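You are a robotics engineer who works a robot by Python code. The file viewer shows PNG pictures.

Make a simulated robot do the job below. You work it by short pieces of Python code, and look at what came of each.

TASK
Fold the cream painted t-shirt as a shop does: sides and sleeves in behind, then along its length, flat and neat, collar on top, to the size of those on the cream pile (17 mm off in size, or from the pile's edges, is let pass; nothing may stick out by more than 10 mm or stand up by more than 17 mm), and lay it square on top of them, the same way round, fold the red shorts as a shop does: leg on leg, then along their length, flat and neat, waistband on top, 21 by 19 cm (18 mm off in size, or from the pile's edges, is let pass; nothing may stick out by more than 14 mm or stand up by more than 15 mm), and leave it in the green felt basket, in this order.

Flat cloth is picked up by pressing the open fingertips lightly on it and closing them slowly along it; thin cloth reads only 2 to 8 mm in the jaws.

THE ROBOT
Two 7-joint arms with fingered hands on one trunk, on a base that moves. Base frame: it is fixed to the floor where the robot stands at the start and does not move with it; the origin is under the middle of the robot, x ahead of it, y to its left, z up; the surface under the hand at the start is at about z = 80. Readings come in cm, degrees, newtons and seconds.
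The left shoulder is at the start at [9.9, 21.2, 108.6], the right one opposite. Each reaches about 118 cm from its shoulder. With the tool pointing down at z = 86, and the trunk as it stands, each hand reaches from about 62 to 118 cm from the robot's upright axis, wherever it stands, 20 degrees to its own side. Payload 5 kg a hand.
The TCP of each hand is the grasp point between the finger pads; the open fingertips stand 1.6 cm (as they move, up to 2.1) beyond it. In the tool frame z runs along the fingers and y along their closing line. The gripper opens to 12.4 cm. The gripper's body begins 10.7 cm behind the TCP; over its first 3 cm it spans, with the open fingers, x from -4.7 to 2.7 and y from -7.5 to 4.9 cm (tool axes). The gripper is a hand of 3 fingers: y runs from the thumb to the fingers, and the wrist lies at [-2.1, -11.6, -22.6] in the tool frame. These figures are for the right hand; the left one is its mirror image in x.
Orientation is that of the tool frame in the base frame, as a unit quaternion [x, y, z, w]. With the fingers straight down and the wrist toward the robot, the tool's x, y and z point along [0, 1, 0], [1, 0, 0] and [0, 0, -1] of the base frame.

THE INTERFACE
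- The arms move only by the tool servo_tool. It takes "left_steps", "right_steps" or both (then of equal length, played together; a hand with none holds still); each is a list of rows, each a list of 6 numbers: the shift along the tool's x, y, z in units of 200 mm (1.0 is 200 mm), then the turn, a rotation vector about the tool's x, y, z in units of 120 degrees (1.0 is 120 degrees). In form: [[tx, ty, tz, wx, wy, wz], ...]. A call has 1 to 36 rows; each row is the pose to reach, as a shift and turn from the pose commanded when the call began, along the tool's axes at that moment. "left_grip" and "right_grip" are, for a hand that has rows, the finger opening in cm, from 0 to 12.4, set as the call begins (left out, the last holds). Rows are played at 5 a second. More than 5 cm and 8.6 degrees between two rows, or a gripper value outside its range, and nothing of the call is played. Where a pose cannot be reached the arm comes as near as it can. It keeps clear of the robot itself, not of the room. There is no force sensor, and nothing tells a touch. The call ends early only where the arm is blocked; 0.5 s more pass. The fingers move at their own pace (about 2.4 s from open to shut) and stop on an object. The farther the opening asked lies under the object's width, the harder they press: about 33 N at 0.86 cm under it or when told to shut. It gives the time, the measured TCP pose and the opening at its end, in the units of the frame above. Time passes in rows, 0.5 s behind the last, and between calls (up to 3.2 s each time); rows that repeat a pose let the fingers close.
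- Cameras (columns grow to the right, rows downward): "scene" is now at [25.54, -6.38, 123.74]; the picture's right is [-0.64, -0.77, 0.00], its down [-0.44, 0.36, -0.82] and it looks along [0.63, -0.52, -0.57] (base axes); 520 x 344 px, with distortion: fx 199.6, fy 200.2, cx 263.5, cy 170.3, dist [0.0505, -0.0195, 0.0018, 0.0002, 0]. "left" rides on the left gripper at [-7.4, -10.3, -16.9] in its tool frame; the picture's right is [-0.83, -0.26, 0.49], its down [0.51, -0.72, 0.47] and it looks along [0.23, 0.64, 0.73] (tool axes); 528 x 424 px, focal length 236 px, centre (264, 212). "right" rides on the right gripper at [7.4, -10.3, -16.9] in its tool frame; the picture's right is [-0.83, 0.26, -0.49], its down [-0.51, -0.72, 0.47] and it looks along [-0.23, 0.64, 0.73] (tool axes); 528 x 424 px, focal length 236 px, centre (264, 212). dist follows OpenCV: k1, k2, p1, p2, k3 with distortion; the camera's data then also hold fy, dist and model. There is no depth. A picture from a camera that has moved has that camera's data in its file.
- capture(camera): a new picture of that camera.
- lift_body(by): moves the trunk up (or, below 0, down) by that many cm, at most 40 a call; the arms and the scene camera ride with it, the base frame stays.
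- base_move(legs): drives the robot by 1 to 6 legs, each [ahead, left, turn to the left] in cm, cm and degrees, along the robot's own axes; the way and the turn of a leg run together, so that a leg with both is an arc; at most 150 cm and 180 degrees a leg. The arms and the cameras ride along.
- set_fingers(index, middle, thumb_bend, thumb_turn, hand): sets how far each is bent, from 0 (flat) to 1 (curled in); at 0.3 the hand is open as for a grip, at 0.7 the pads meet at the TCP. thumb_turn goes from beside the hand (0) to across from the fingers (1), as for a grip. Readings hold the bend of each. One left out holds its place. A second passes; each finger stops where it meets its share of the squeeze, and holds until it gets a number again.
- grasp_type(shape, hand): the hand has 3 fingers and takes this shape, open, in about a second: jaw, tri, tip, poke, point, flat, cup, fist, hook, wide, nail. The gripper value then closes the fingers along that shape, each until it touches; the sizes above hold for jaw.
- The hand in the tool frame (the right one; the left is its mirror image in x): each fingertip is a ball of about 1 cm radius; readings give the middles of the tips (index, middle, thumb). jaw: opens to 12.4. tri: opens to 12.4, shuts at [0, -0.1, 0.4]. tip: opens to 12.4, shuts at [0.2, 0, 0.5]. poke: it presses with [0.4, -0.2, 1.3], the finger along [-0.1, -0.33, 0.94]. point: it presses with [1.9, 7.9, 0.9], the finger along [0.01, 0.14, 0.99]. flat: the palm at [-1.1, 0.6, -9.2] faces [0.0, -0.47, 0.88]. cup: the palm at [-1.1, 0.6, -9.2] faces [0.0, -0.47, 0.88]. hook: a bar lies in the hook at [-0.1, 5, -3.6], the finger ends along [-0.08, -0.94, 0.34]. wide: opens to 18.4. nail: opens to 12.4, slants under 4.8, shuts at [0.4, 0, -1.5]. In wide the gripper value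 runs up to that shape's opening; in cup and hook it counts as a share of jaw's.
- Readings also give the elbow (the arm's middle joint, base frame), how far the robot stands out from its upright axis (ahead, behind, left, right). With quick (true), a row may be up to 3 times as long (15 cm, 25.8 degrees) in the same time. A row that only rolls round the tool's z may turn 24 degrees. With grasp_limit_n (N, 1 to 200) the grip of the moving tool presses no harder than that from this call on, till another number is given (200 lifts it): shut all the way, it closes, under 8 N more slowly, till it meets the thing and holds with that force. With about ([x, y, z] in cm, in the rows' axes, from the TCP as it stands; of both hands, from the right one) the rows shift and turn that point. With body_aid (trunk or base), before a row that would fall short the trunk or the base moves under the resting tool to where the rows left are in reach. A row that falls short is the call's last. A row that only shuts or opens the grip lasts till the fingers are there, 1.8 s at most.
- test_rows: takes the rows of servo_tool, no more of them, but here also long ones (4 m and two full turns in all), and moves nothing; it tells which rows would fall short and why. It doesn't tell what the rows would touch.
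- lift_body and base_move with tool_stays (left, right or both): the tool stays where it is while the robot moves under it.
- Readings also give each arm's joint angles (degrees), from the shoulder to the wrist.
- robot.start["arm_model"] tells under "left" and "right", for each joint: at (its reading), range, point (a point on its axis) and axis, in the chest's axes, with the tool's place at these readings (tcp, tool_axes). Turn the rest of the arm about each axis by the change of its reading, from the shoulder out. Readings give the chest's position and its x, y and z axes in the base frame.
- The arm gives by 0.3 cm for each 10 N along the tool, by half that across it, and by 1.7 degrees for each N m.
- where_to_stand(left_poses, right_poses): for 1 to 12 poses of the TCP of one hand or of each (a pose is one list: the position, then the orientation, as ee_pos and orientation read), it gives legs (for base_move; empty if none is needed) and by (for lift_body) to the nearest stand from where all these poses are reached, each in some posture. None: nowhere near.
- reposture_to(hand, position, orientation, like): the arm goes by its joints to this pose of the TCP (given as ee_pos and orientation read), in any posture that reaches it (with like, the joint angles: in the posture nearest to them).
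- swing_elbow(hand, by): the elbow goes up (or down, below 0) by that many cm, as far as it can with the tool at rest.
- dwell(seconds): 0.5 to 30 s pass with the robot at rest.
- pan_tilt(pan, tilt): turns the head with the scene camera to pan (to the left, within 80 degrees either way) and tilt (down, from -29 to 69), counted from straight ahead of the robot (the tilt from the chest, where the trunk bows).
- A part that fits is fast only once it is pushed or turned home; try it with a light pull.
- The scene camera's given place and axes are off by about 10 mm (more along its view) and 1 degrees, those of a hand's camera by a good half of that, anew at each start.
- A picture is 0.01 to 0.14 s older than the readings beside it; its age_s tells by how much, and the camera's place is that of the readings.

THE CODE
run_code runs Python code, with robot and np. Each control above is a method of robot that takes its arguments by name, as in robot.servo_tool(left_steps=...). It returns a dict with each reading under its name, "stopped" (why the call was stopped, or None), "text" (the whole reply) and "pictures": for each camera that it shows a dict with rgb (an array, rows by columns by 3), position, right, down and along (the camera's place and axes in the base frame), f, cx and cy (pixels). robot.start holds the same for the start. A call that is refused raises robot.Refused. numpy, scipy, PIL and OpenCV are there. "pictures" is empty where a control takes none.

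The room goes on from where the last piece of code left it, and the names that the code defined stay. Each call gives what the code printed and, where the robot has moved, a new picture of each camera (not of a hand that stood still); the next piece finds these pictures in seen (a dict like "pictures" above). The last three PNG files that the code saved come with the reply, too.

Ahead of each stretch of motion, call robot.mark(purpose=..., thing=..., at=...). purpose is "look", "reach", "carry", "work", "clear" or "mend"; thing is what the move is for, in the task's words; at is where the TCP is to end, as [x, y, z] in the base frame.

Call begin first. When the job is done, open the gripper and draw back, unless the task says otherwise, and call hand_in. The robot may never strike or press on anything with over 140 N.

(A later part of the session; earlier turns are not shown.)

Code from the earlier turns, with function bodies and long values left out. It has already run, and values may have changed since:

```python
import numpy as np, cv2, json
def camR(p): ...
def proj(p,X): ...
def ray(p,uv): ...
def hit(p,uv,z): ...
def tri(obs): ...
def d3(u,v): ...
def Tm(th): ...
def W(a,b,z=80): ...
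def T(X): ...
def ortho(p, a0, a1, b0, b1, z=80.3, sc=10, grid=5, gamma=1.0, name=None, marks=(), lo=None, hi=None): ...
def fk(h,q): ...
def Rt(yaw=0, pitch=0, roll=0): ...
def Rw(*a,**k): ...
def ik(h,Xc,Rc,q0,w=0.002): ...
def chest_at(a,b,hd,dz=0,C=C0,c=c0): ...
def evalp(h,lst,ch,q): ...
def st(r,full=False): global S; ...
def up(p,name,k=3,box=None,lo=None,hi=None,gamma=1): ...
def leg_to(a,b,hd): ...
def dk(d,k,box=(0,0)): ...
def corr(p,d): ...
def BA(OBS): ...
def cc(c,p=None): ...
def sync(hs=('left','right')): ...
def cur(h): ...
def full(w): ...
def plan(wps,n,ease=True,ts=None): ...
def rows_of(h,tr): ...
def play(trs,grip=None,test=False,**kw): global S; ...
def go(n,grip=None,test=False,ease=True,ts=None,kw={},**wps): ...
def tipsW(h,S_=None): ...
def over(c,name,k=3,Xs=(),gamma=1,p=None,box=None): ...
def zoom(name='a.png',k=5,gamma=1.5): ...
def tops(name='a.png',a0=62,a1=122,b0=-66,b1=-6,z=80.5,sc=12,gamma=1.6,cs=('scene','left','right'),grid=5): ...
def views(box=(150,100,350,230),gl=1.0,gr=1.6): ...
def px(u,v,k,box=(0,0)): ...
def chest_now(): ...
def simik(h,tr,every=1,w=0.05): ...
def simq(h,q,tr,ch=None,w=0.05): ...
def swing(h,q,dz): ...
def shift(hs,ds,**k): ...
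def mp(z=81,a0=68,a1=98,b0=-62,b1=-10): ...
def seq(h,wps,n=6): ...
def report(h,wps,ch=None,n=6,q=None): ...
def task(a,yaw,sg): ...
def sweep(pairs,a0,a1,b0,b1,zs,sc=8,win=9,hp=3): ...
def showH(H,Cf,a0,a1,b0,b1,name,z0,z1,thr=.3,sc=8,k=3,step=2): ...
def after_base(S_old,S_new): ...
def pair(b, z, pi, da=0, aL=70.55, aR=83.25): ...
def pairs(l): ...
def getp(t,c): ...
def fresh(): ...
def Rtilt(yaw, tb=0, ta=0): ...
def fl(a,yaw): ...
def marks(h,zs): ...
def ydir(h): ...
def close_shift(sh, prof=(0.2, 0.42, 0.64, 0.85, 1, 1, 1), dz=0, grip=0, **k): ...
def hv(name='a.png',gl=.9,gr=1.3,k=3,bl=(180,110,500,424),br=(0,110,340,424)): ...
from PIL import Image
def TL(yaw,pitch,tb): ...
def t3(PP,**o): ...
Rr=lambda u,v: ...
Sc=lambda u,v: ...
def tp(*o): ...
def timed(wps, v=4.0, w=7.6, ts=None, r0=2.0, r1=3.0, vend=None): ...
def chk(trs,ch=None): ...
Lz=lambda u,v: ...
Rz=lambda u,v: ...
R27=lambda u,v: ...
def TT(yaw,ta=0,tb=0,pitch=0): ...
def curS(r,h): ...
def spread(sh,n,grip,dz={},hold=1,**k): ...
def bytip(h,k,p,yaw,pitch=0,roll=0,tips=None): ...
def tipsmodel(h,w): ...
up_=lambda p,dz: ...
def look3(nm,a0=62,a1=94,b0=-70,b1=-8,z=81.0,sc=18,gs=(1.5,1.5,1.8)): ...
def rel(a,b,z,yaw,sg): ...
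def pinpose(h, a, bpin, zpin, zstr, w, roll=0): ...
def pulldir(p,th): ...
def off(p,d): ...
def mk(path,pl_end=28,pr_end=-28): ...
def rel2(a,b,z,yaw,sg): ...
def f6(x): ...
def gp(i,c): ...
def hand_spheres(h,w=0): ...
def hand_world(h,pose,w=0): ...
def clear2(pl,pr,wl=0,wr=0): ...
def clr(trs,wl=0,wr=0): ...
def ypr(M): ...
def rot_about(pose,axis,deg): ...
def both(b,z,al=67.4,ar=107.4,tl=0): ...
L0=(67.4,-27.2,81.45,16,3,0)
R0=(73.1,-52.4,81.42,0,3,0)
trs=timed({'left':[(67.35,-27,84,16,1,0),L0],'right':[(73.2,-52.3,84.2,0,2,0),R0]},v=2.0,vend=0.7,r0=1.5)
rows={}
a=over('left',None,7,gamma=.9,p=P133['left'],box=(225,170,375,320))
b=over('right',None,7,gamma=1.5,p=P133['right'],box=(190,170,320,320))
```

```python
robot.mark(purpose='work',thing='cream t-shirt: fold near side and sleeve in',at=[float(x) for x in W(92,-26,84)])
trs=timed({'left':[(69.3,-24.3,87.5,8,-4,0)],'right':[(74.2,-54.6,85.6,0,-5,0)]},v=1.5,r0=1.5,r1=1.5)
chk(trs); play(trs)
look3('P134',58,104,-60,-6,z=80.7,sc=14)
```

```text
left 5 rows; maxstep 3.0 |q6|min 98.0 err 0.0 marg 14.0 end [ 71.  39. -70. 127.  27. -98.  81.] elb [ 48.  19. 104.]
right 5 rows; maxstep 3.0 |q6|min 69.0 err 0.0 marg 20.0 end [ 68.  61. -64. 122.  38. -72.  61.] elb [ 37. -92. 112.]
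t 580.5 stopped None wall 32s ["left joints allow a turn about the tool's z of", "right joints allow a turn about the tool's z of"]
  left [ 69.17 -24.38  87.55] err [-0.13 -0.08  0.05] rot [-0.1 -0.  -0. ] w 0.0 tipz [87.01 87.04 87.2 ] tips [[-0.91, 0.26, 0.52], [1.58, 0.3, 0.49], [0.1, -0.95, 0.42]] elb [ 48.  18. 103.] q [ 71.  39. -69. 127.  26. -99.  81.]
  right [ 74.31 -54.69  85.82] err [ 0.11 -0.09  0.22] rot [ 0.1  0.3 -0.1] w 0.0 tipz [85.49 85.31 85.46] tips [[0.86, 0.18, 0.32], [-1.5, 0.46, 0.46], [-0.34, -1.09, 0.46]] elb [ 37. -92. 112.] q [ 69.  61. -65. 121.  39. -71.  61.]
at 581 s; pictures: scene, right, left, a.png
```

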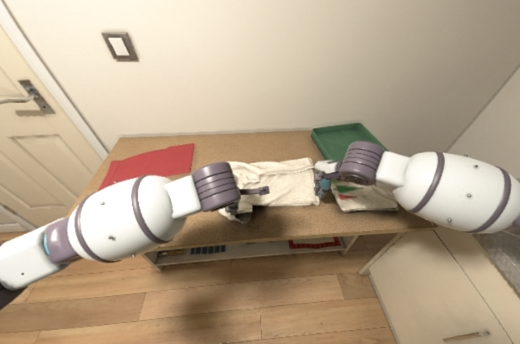

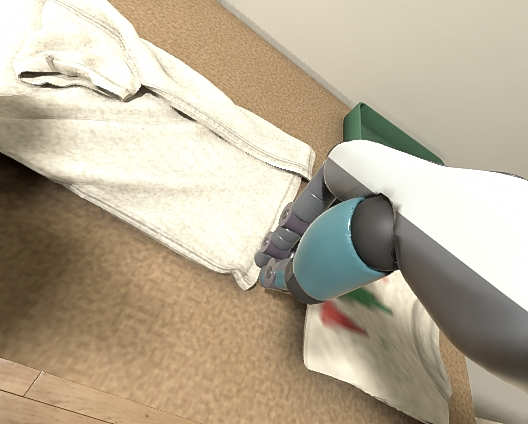

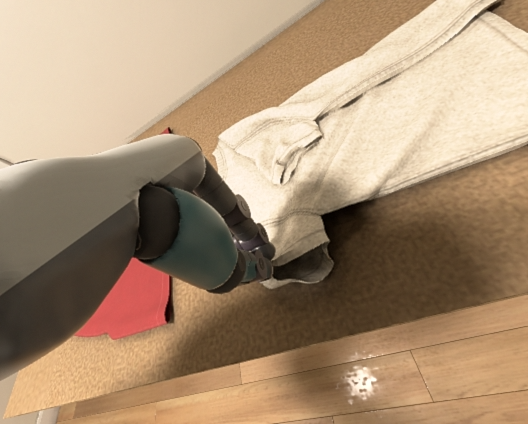

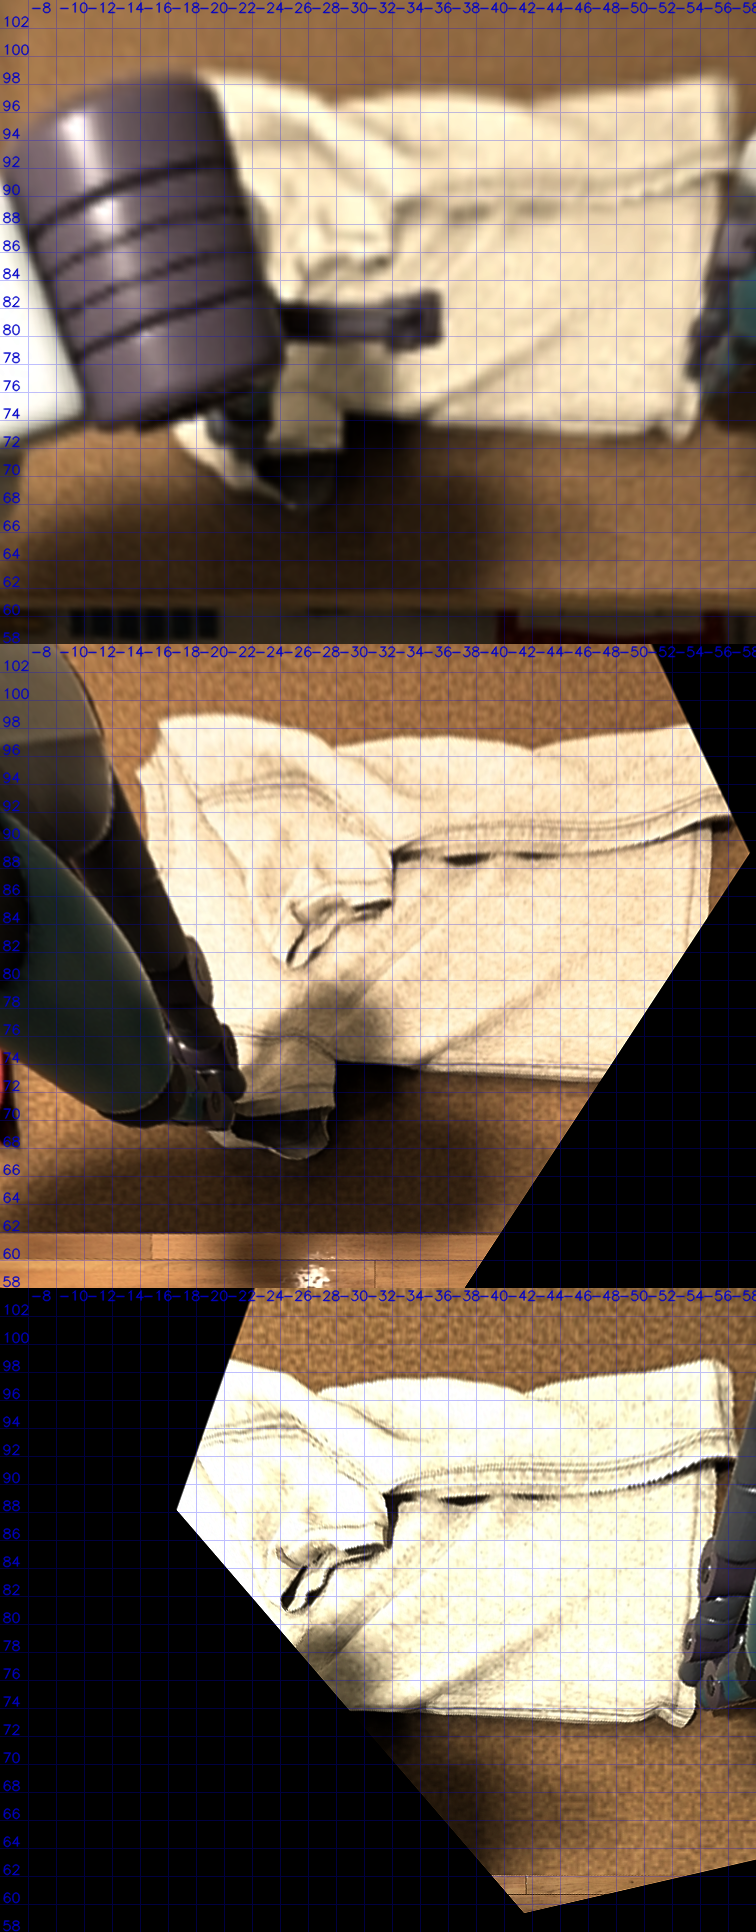

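```python
robot.mark(purpose='mend',thing='cream t-shirt: near hem corner, second pinch',at=[float(x) for x in W(73.7,-52.3,81.4)])
R0=np.array((73.6,-52.2,81.42,0,5,0.))
trs=timed({'right':[(73.8,-52.8,84.6,0,1,0),(73.6,-52.2,83,0,4,0),tuple(R0)]},v=1.2,w=4,vend=0.6,r0=2)
play(trs,grip=4.6)
rows=[R0+np.r_[0.8*f,0,.08*f,0,7*f,0] for f in (.18,.38,.58,.78,.93,1,1,1)]
e=rows[-1]; rows+=[e+np.array([-.3,-.6,2.2,0,-10,0])*f for f in (.25,.55,.8,.95,1)]
play({'right':rows},grip=0,grasp_limit_n=15)
look3('P135',58,104,-60,-6,z=80.7,sc=14)
over('right','b.png',7,gamma=1.5,p=P135['right'],box=(150,150,340,330))
```

```text
t 582.5 stopped None wall 38s ["right joints allow a turn about the tool's z of"]
  right [ 73.67 -52.26  81.94] err [ 0.07 -0.06  0.52] rot [0.2 0.  0.1] w 4.5 tipz [81.68 81.73 81.27] tips [[0.79, 3.34, 0.54], [-1.49, 3.25, 0.48], [0.01, -3.29, 0.4]] elb [ 36. -91. 109.] q [ 62.  60. -66. 124.  20. -67.  70.]
t 585.6 stopped None wall 47s ["right joints allow a turn about the tool's z of"]
  right [ 74.23 -52.87  83.87] err [ 0.13 -0.07  0.17] rot [-0.1  0.   0.2] w 0.0 tipz [83.39 83.38 83.31] tips [[0.8, 0.4, 0.5], [-1.38, 0.57, 0.51], [0.04, -1.1, 0.52]] elb [ 37. -91. 110.] q [ 65.  60. -66. 124.  26. -69.  67.]
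at 586 s; pictures: scene, right, a.png, b.png
```

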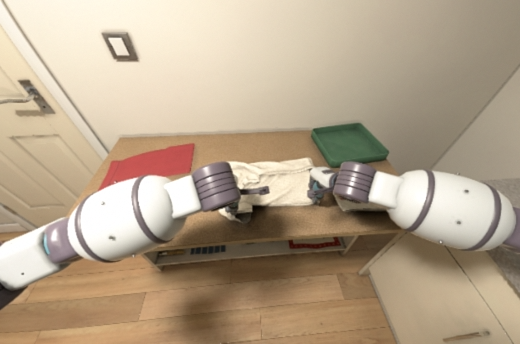

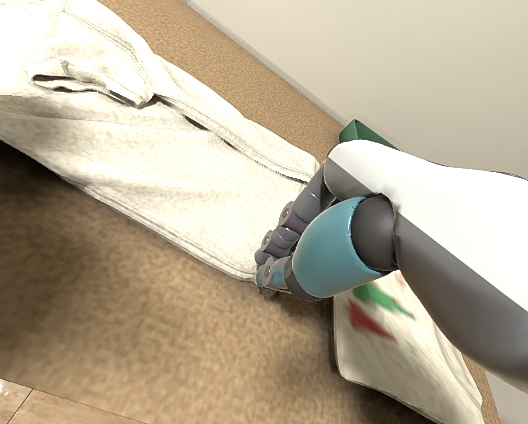

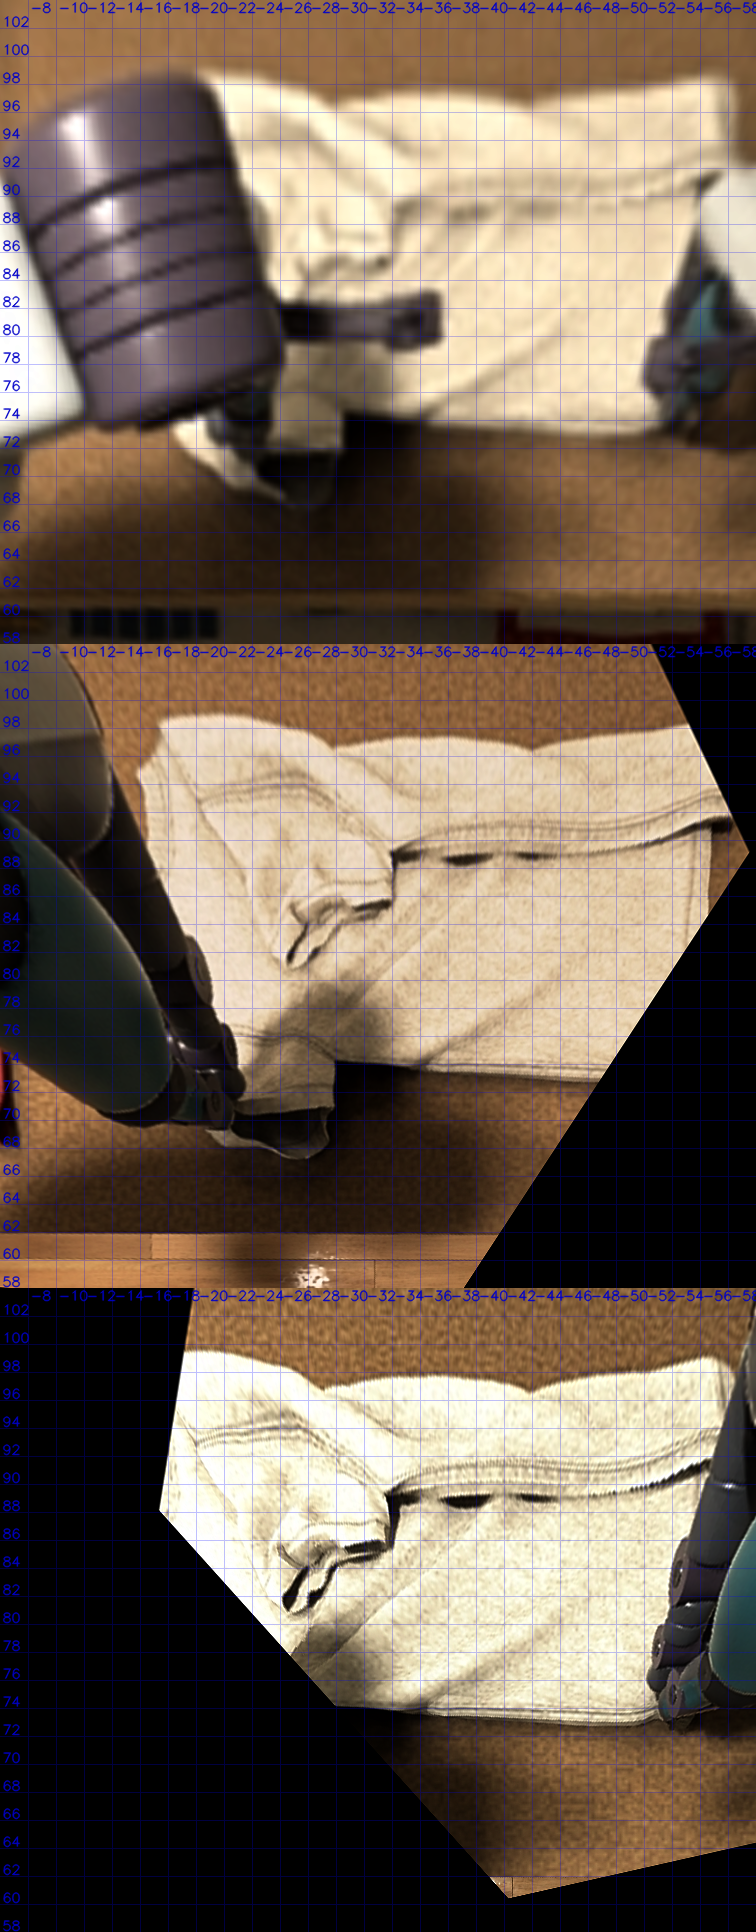

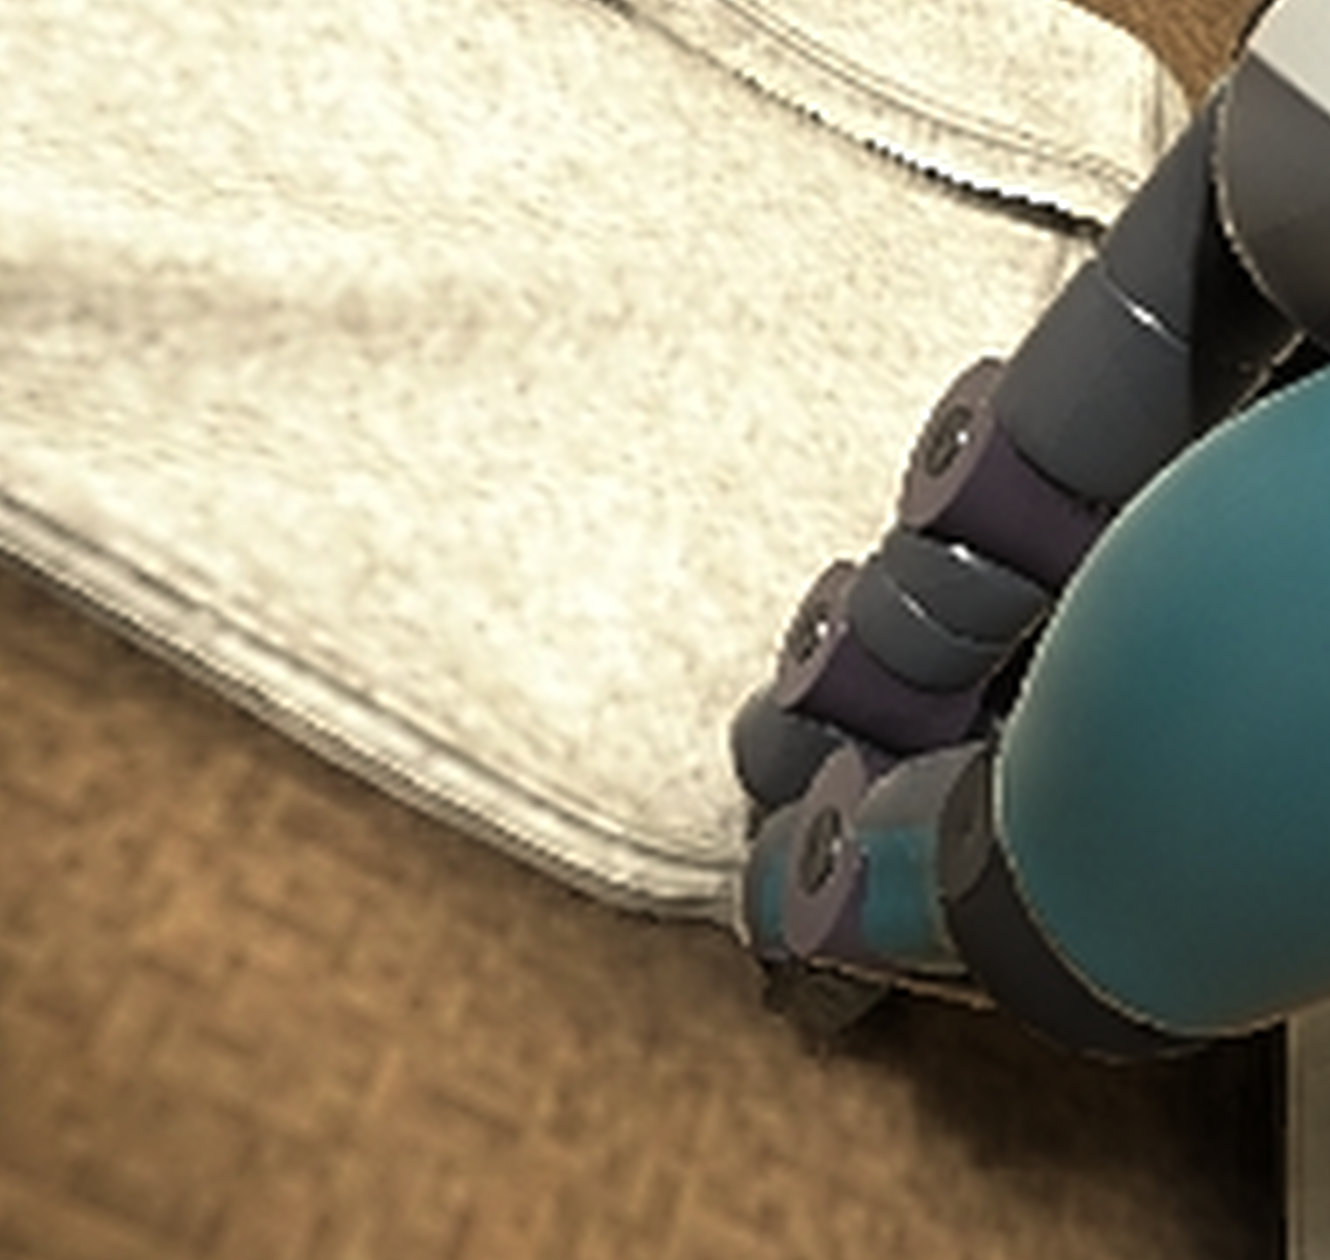

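```python
R0=np.array((73.6,-52.2,81.35,0,0,0.))
cr=cur('right')
rows=[cr+(R0+[0,0,1.6,0,0,0]-cr)*f for f in (.1,.3,.6,.85,1)]+[R0+[0,0,.8,0,0,0],R0+[0,0,.3,0,0,0],R0]
play({'right':rows},grip=4.6)
fresh(); over('right','b.png',7,gamma=1.5,p=seen['right'],box=(150,150,340,340))
```

```text
t 591.1 stopped None wall 74s ["right joints allow a turn about the tool's z of"]
  right [ 73.67 -52.21  81.6 ] err [ 0.07 -0.01  0.25] rot [-0.1 -0.2  0.1] w 4.69 tipz [81.11 81.14 81.13] tips [[0.84, 3.3, 0.49], [-1.57, 3.33, 0.47], [-0.09, -3.34, 0.46]] elb [ 37. -91. 109.] q [ 64.  59. -66. 122.  26. -69.  67.]
at 591 s; pictures: scene, right, b.png
```

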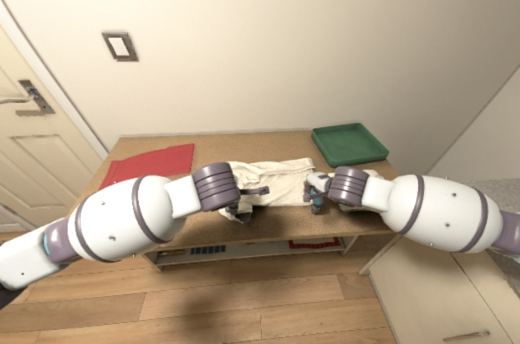

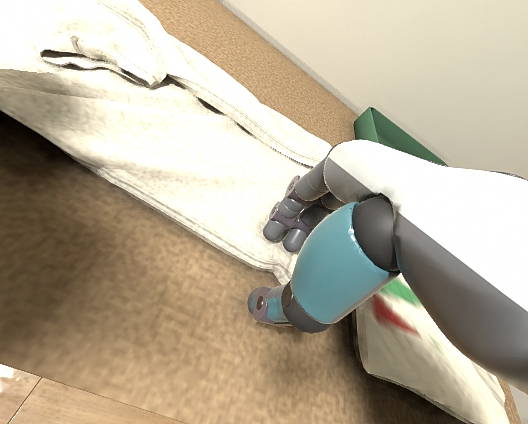

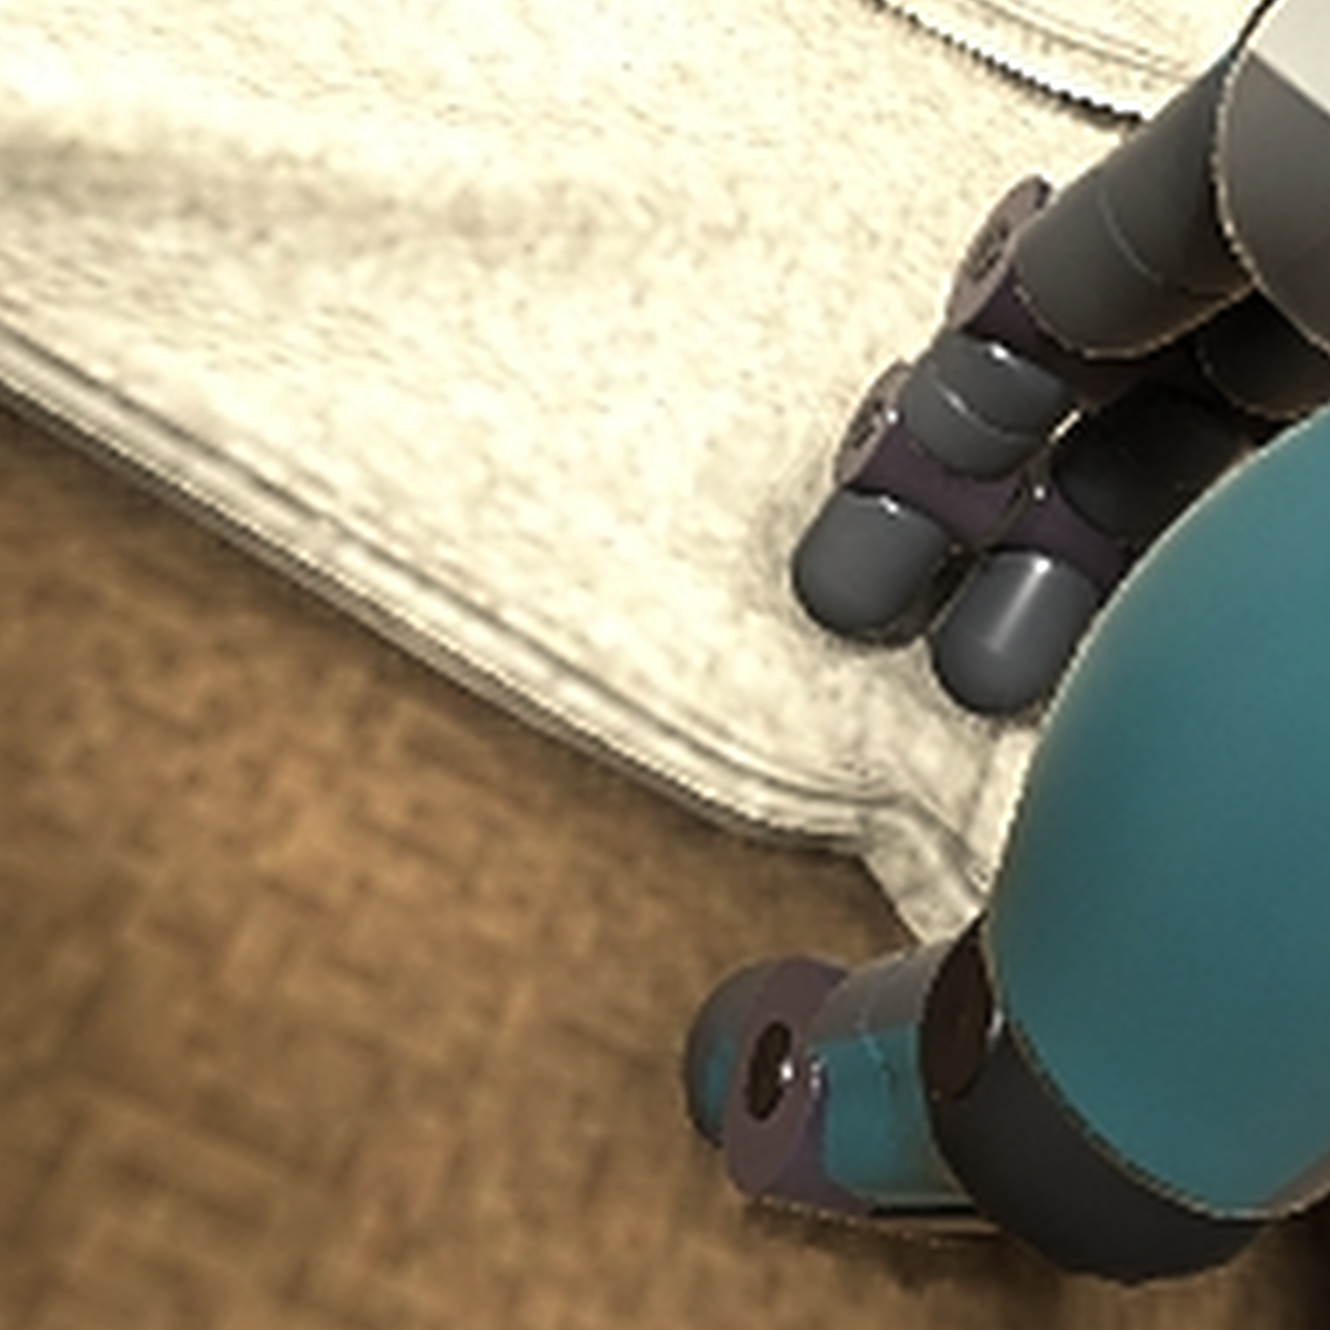

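```python
rows=[R0+np.r_[0.7*f,0,.1*f,0,1*f,0] for f in (.18,.38,.58,.78,.93,1,1,1)]
e=rows[-1]; rows+=[e+np.array([.2,-.7,3.6,0,-5,0])*f for f in (.15,.4,.65,.85,.96,1)]
play({'right':rows},grip=0,grasp_limit_n=15)
look3('P136',58,104,-60,-6,z=80.7,sc=14)
```

```text
t 597.8 stopped None wall 95s ["right joints allow a turn about the tool's z of"]
  right [ 74.41 -53.1   85.21] err [-0.09 -0.2   0.16] rot [-0.2 -0.1  0. ] w 0.0 tipz [84.71 84.67 85.  ] tips [[0.73, 0.2, 0.49], [-1.66, 0.47, 0.51], [-0.13, -1.01, 0.28]] elb [ 38. -91. 111.] q [ 69.  60. -65. 122.  35. -72.  63.]
at 598 s; pictures: scene, right, a.png
```

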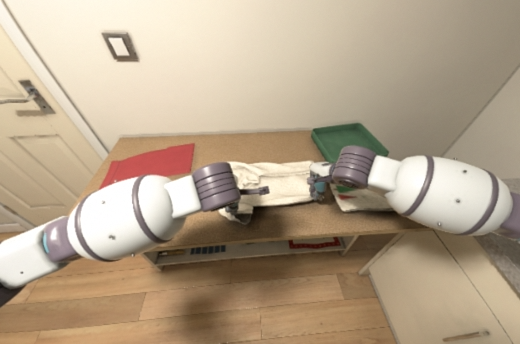

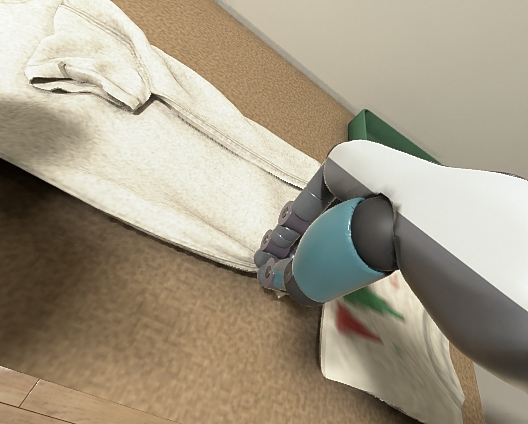

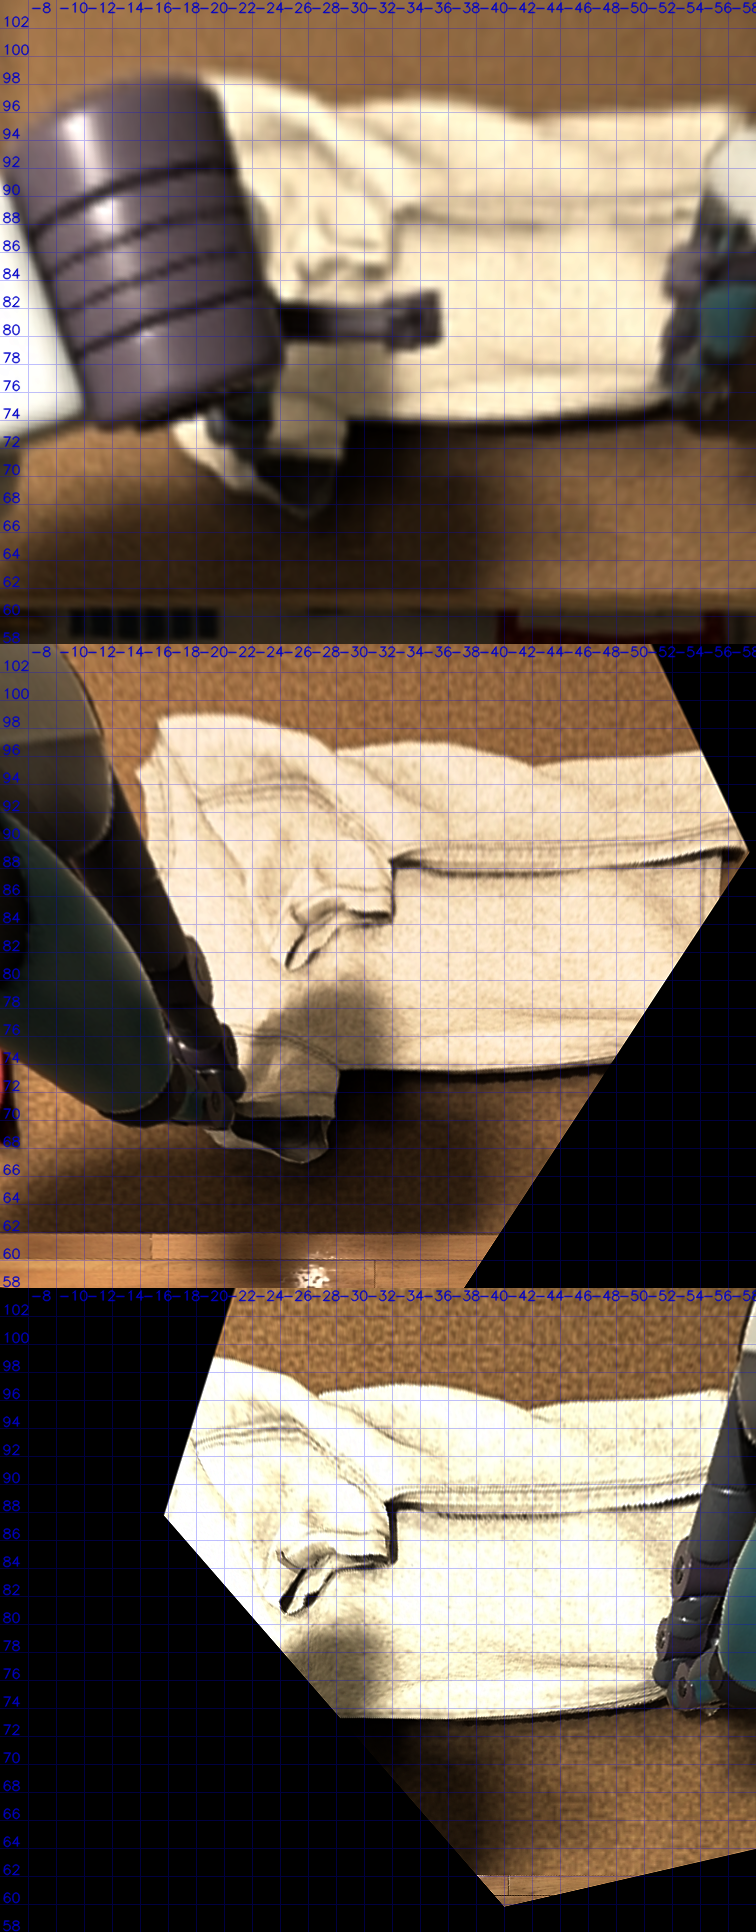

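```python
robot.mark(purpose='work',thing='cream t-shirt: fold near side and sleeve in',at=[float(x) for x in W(90.5,-25,83.5)])
trs=timed({'left':[(74,-24.7,90.0,4,-8,0),(80,-25,90.8,0,-14,0),(86.5,-25,88.0,-4,-21,0),(90.3,-25,83.8,-7,-26,0)],
           'right':[(76.3,-53.2,85.9,0,-9,0),(79,-53.3,86.1,0,-15,0),(81.8,-53.3,85.0,0,-22,0),(83.5,-53.3,83.2,0,-28,0)]},v=2.0,w=5,vend=0.8,ts=[.2,.46,.76,1])
chk(trs); r=play(trs,test=True)
if 'every row is in reach' in r['text']:
    play(trs); look3('P137',70,104,-60,-6,z=81.2,sc=18)
```

```text
left 16 rows; maxstep 5.0 |q6|min 85.0 err 0.1 marg 17.0 end [ 83.  24. -66.  77.  55. -85.  40.] elb [ 58.   7. 108.]
right 16 rows; maxstep 3.0 |q6|min 72.0 err 0.0 marg 23.0 end [ 79.  45. -66.  92.  61. -83.  42.] elb [ 49. -83. 110.]
every row is in reach
left fingertips at the last pose, as now bent (base frame): [[72.3, -59.7, 83.3], [73.5, -57.5, 83.4], [71.8, -58.3, 84.0]]
right fingertips at the last pose, as now bent (base frame): [[55.6, -81.5, 82.9], [54.7, -83.8, 82.7], [54.3, -82.0, 83.6]]
t 602.9 stopped None wall 70s ["left joints allow a turn about the tool's z of", "right joints allow a turn about the tool's z of"]
  left [ 90.24 -25.05  83.99] err [-0.06 -0.05  0.19] rot [-0.2 -0.  -0. ] w 0.0 tipz [83.41 83.44 84.11] tips [[-0.91, 0.26, 0.52], [1.62, 0.22, 0.5], [0.0, -1.01, 0.36]] elb [ 57.   7. 107.] q [ 83.  23. -65.  77.  54. -86.  40.]
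  right [ 83.51 -53.44  83.29] err [ 0.01 -0.14  0.09] rot [-0.   0.2 -0.2] w 0.0 tipz [82.76 82.61 83.52] tips [[0.75, 0.14, 0.53], [-1.66, 0.47, 0.51], [-0.13, -1.01, 0.28]] elb [ 49. -83. 110.] q [ 79.  45. -65.  91.  61. -83.  42.]
at 603 s; pictures: scene, right, left, a.png
```

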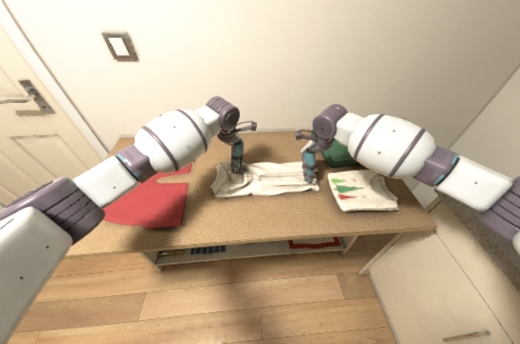

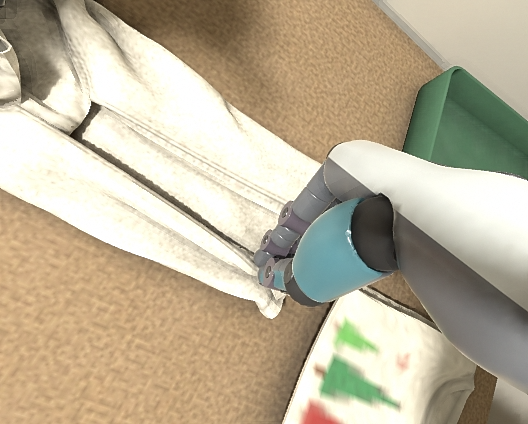

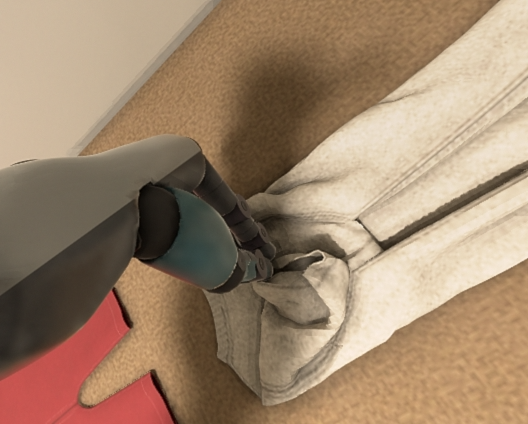

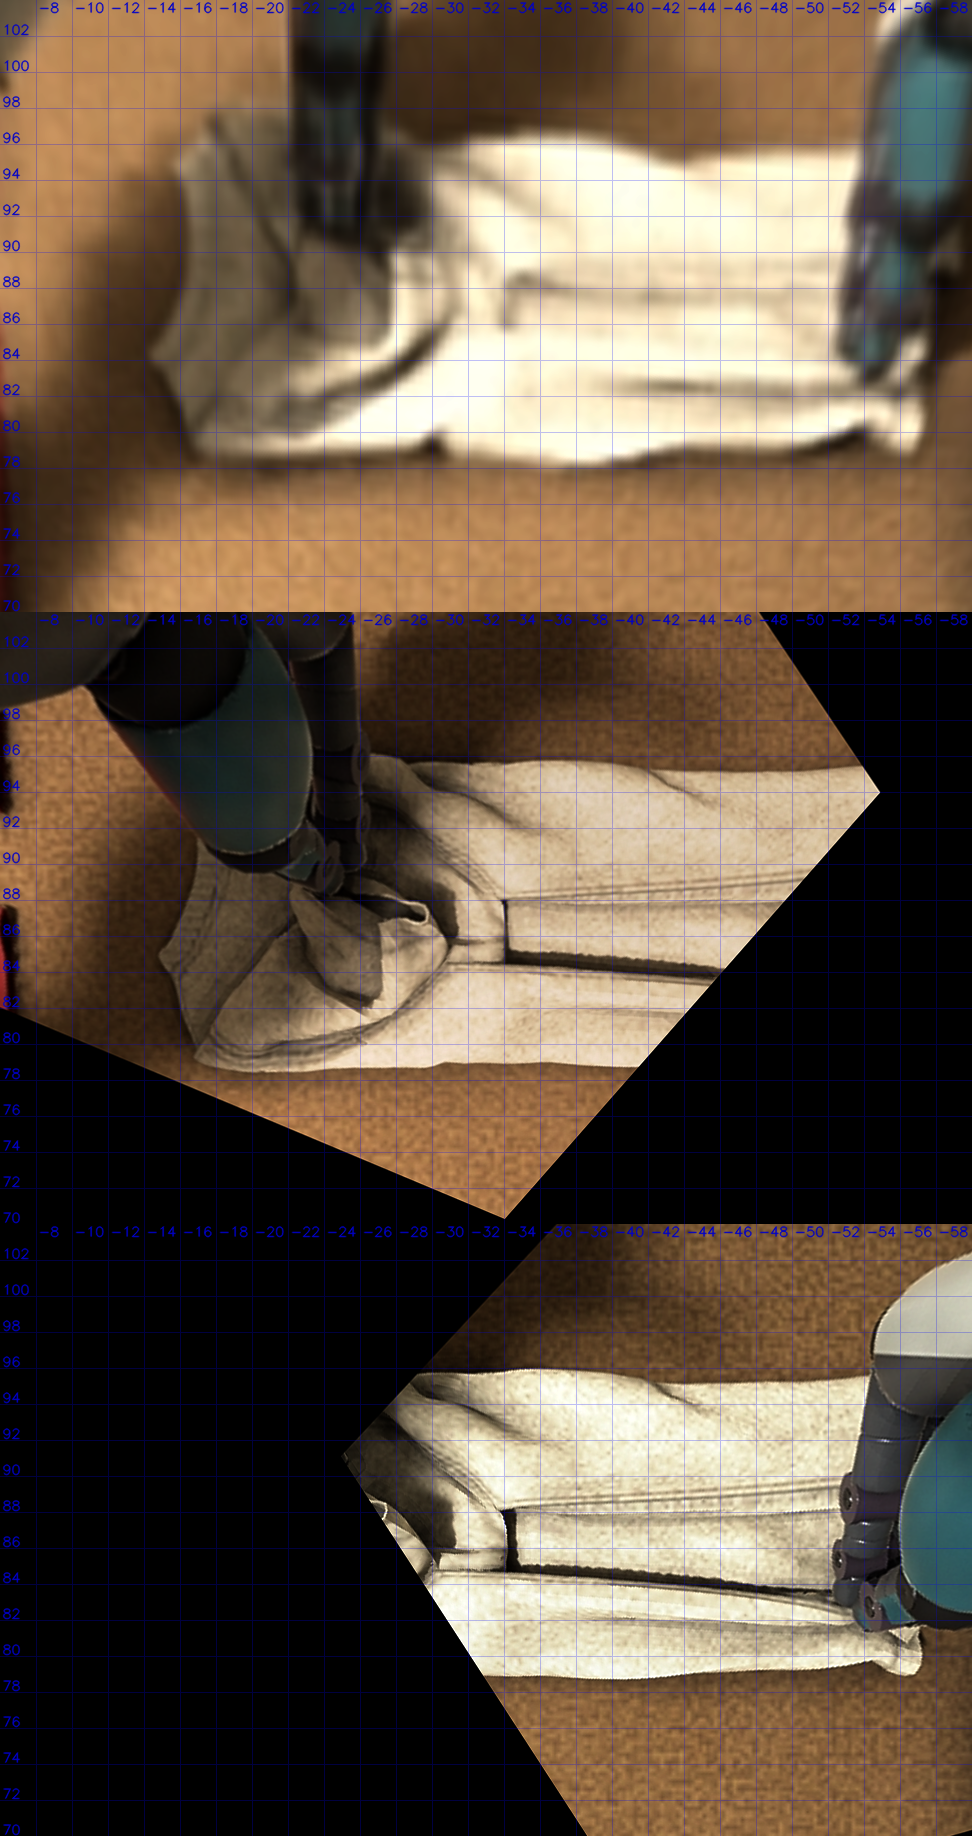

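```python
cl,cr=cur('left'),cur('right')
play({'left':[cl+np.array([1.8,-1.6,-.3,0,0,0])*f for f in (.2,.55,.85,1)],'right':[cr+np.array([0,0,-.3,0,0,0])*f for f in (.2,.55,.85,1)]})
robot.mark(purpose='clear',thing='cream t-shirt: near side',at=[float(x) for x in W(95,-26,89)])
prof=[(0,.15,0),(.1,.35,0),(.3,.5,0),(.6,.6,1),(1.3,.65,3),(2.1,.8,6),(2.8,1.3,10),(3.2,2.2,14),(3.2,3.6,18),(2.9,5,21),(2.6,5.8,23)]
cl,cr=cur('left'),cur('right')
rows={'left':[cl+[d,0,dz,0,dp,0] for d,dz,dp in prof],'right':[cr+[d,0,dz,0,dp,0] for d,dz,dp in prof]}
chk(rows); play(rows,grip=2.6)
look3('P138',70,104,-60,-6,z=81.2,sc=18)
```

```text
t 607.5 stopped None wall 105s ["left joints allow a turn about the tool's z of", "right joints allow a turn about the tool's z of"]
  left [ 92.04 -26.6   83.58] err [-0.06 -0.    0.08] rot [-0.  -0.3 -0.2] w 0.0 tipz [83.   83.03 83.7 ] tips [[-0.91, 0.26, 0.52], [1.62, 0.22, 0.5], [0.0, -1.01, 0.36]] elb [ 58.   5. 108.] q [ 84.  20. -66.  72.  53. -85.  38.]
  right [ 83.52 -53.43  82.96] err [ 0.02 -0.13  0.06] rot [-0.   0.2 -0.2] w 0.0 tipz [82.43 82.28 83.19] tips [[0.75, 0.14, 0.53], [-1.66, 0.47, 0.51], [-0.13, -1.01, 0.28]] elb [ 49. -83. 110.] q [ 79.  45. -65.  91.  61. -83.  42.]
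left 11 rows; maxstep 4.0 |q6|min 75.0 err 0.1 marg 30.0 end [ 82.  27. -65.  89.  38. -75.  48.] elb [ 56.  10. 108.]
right 11 rows; maxstep 3.0 |q6|min 73.0 err 0.0 marg 31.0 end [ 77.  51. -63. 105.  44. -73.  52.] elb [ 45. -86. 111.]
t 610.8 stopped None wall 37s ["left joints allow a turn about the tool's z of", "right joints allow a turn about the tool's z of"]
  left [ 94.67 -26.71  89.46] err [-0.03 -0.11  0.16] rot [-0.2 -0.  -0.1] w 2.55 tipz [88.82 88.85 89.3 ] tips [[-0.87, 2.26, 0.53], [1.54, 2.28, 0.5], [0.02, -2.37, 0.27]] elb [ 56.  10. 108.] q [ 83.  28. -65.  90.  38. -75.  48.]
  right [ 86.08 -53.4   89.02] err [-0.02 -0.1   0.32] rot [-0.2 -0.  -0.1] w 2.42 tipz [88.35 88.32 88.76] tips [[0.81, 2.26, 0.48], [-1.71, 2.32, 0.51], [-0.02, -2.45, 0.47]] elb [ 45. -87. 111.] q [ 77.  51. -63. 106.  44. -72.  52.]
at 611 s; pictures: scene, right, left, a.png
```

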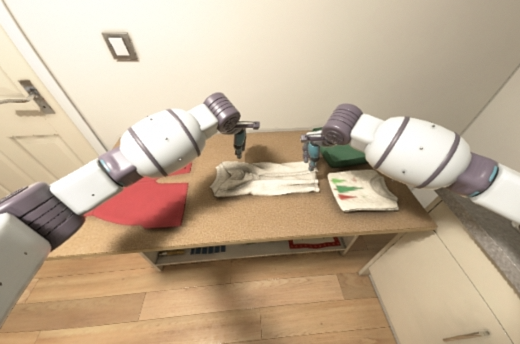

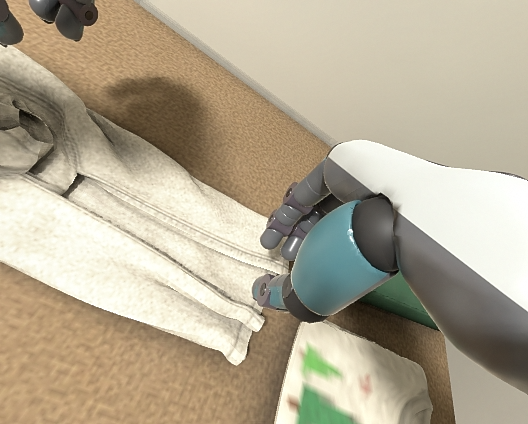

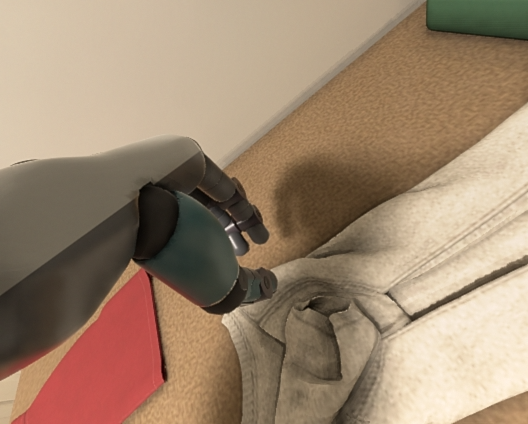

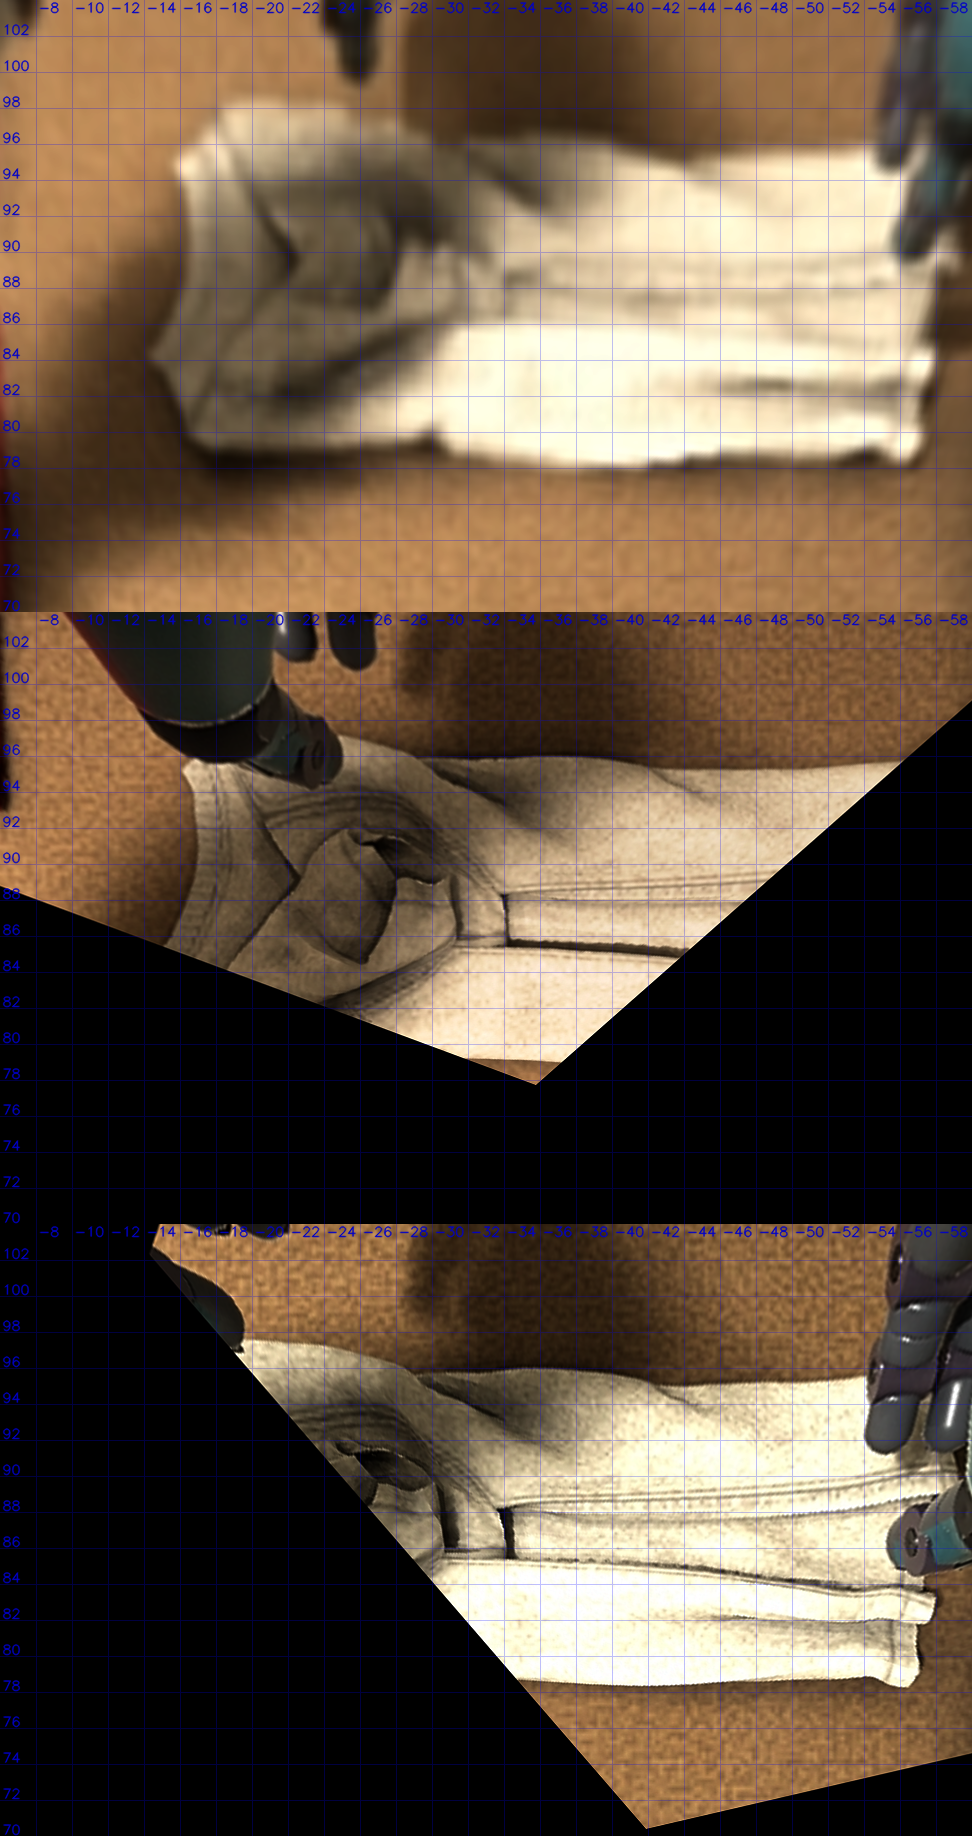

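```python
def spread_pose(h,th,w,zf,yaw=0):
    # thumb ball at th, finger balls at height zf
    tm=np.array(tipsmodel(h,w)); d=(tm[0]+tm[1])/2-tm[2]
    from scipy.optimize import brentq
    p=brentq(lambda p:(Rt(yaw,p,0)@d)[2]-(zf-th[2]),-40,40)
    return np.array(bytip(h,'t',th,yaw,p,0,tips=tm))
thL=(80.9,-25.6,81.2); thR=(79.7,-54.0,81.2)
L0=spread_pose('left',thL,0.4,81.5); R0=spread_pose('right',thR,0.4,81.4)
print(L0.round(1),R0.round(1),spread_pose('left',thL,8,81.9).round(1),spread_pose('right',thR,4.4,81.45).round(1))
robot.mark(purpose='work',thing='cream t-shirt: smooth the near sleeve and flap',at=[float(x) for x in W(85,-25.6,81.8)])
trs=timed({'left':[(86,-25.9,88.8,-2,4,0),tuple(L0+[-.3,0,5,0,0,0]),tuple(L0+[-.2,0,2.5,0,0,0]),tuple(L0)],'right':[(82.5,-53.8,87.8,0,2,0),tuple(R0+[0,0,4.5,0,0,0]),tuple(R0+[0,0,2.3,0,0,0]),tuple(R0)]},v=2.6,vend=0.7)
chk(trs); play(trs,grip=0.4)
look3('P139',70,104,-60,-6,z=81.4,sc=18)
```

```text
[ 82.1 -25.6  81.8   0.   10.1   0. ] [ 80.9 -54.   81.7   0.    7.7   0. ] [ 85.9 -25.6  82.    0.    4.7   0. ] [ 82.9 -54.   81.7   0.    3.4   0. ]
left 12 rows; maxstep 6.0 |q6|min 75.0 err 0.1 marg 29.0 end [ 68.  36. -70. 111.  10. -77.  71.] elb [ 47.  16. 101.]
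right 12 rows; maxstep 6.0 |q6|min 61.0 err 0.1 marg 26.0 end [ 65.  57. -65. 115.  21. -61.  66.] elb [ 38. -90. 108.]
t 613.7 stopped None wall 16s ["left joints allow a turn about the tool's z of", "right joints allow a turn about the tool's z of"]
  left [ 81.87 -25.64  82.  ] err [-0.2  -0.04  0.24] rot [-0.3  0.   0.4] w 0.42 tipz [81.72 81.74 81.43] tips [[-0.93, 1.2, 0.5], [1.56, 1.12, 0.47], [0.0, -1.24, 0.35]] elb [ 48.  17. 101.] q [ 69.  36. -71. 112.  10. -77.  72.]
  right [ 80.88 -54.16  81.97] err [-0.01 -0.16  0.26] rot [ 0.1 -0.1  0. ] w 0.43 tipz [81.59 81.66 81.55] tips [[0.82, 1.18, 0.54], [-1.62, 1.08, 0.46], [-0.04, -1.31, 0.25]] elb [ 38. -90. 108.] q [ 65.  57. -65. 115.  21. -62.  66.]
at 614 s; pictures: scene, right, left, a.png
```

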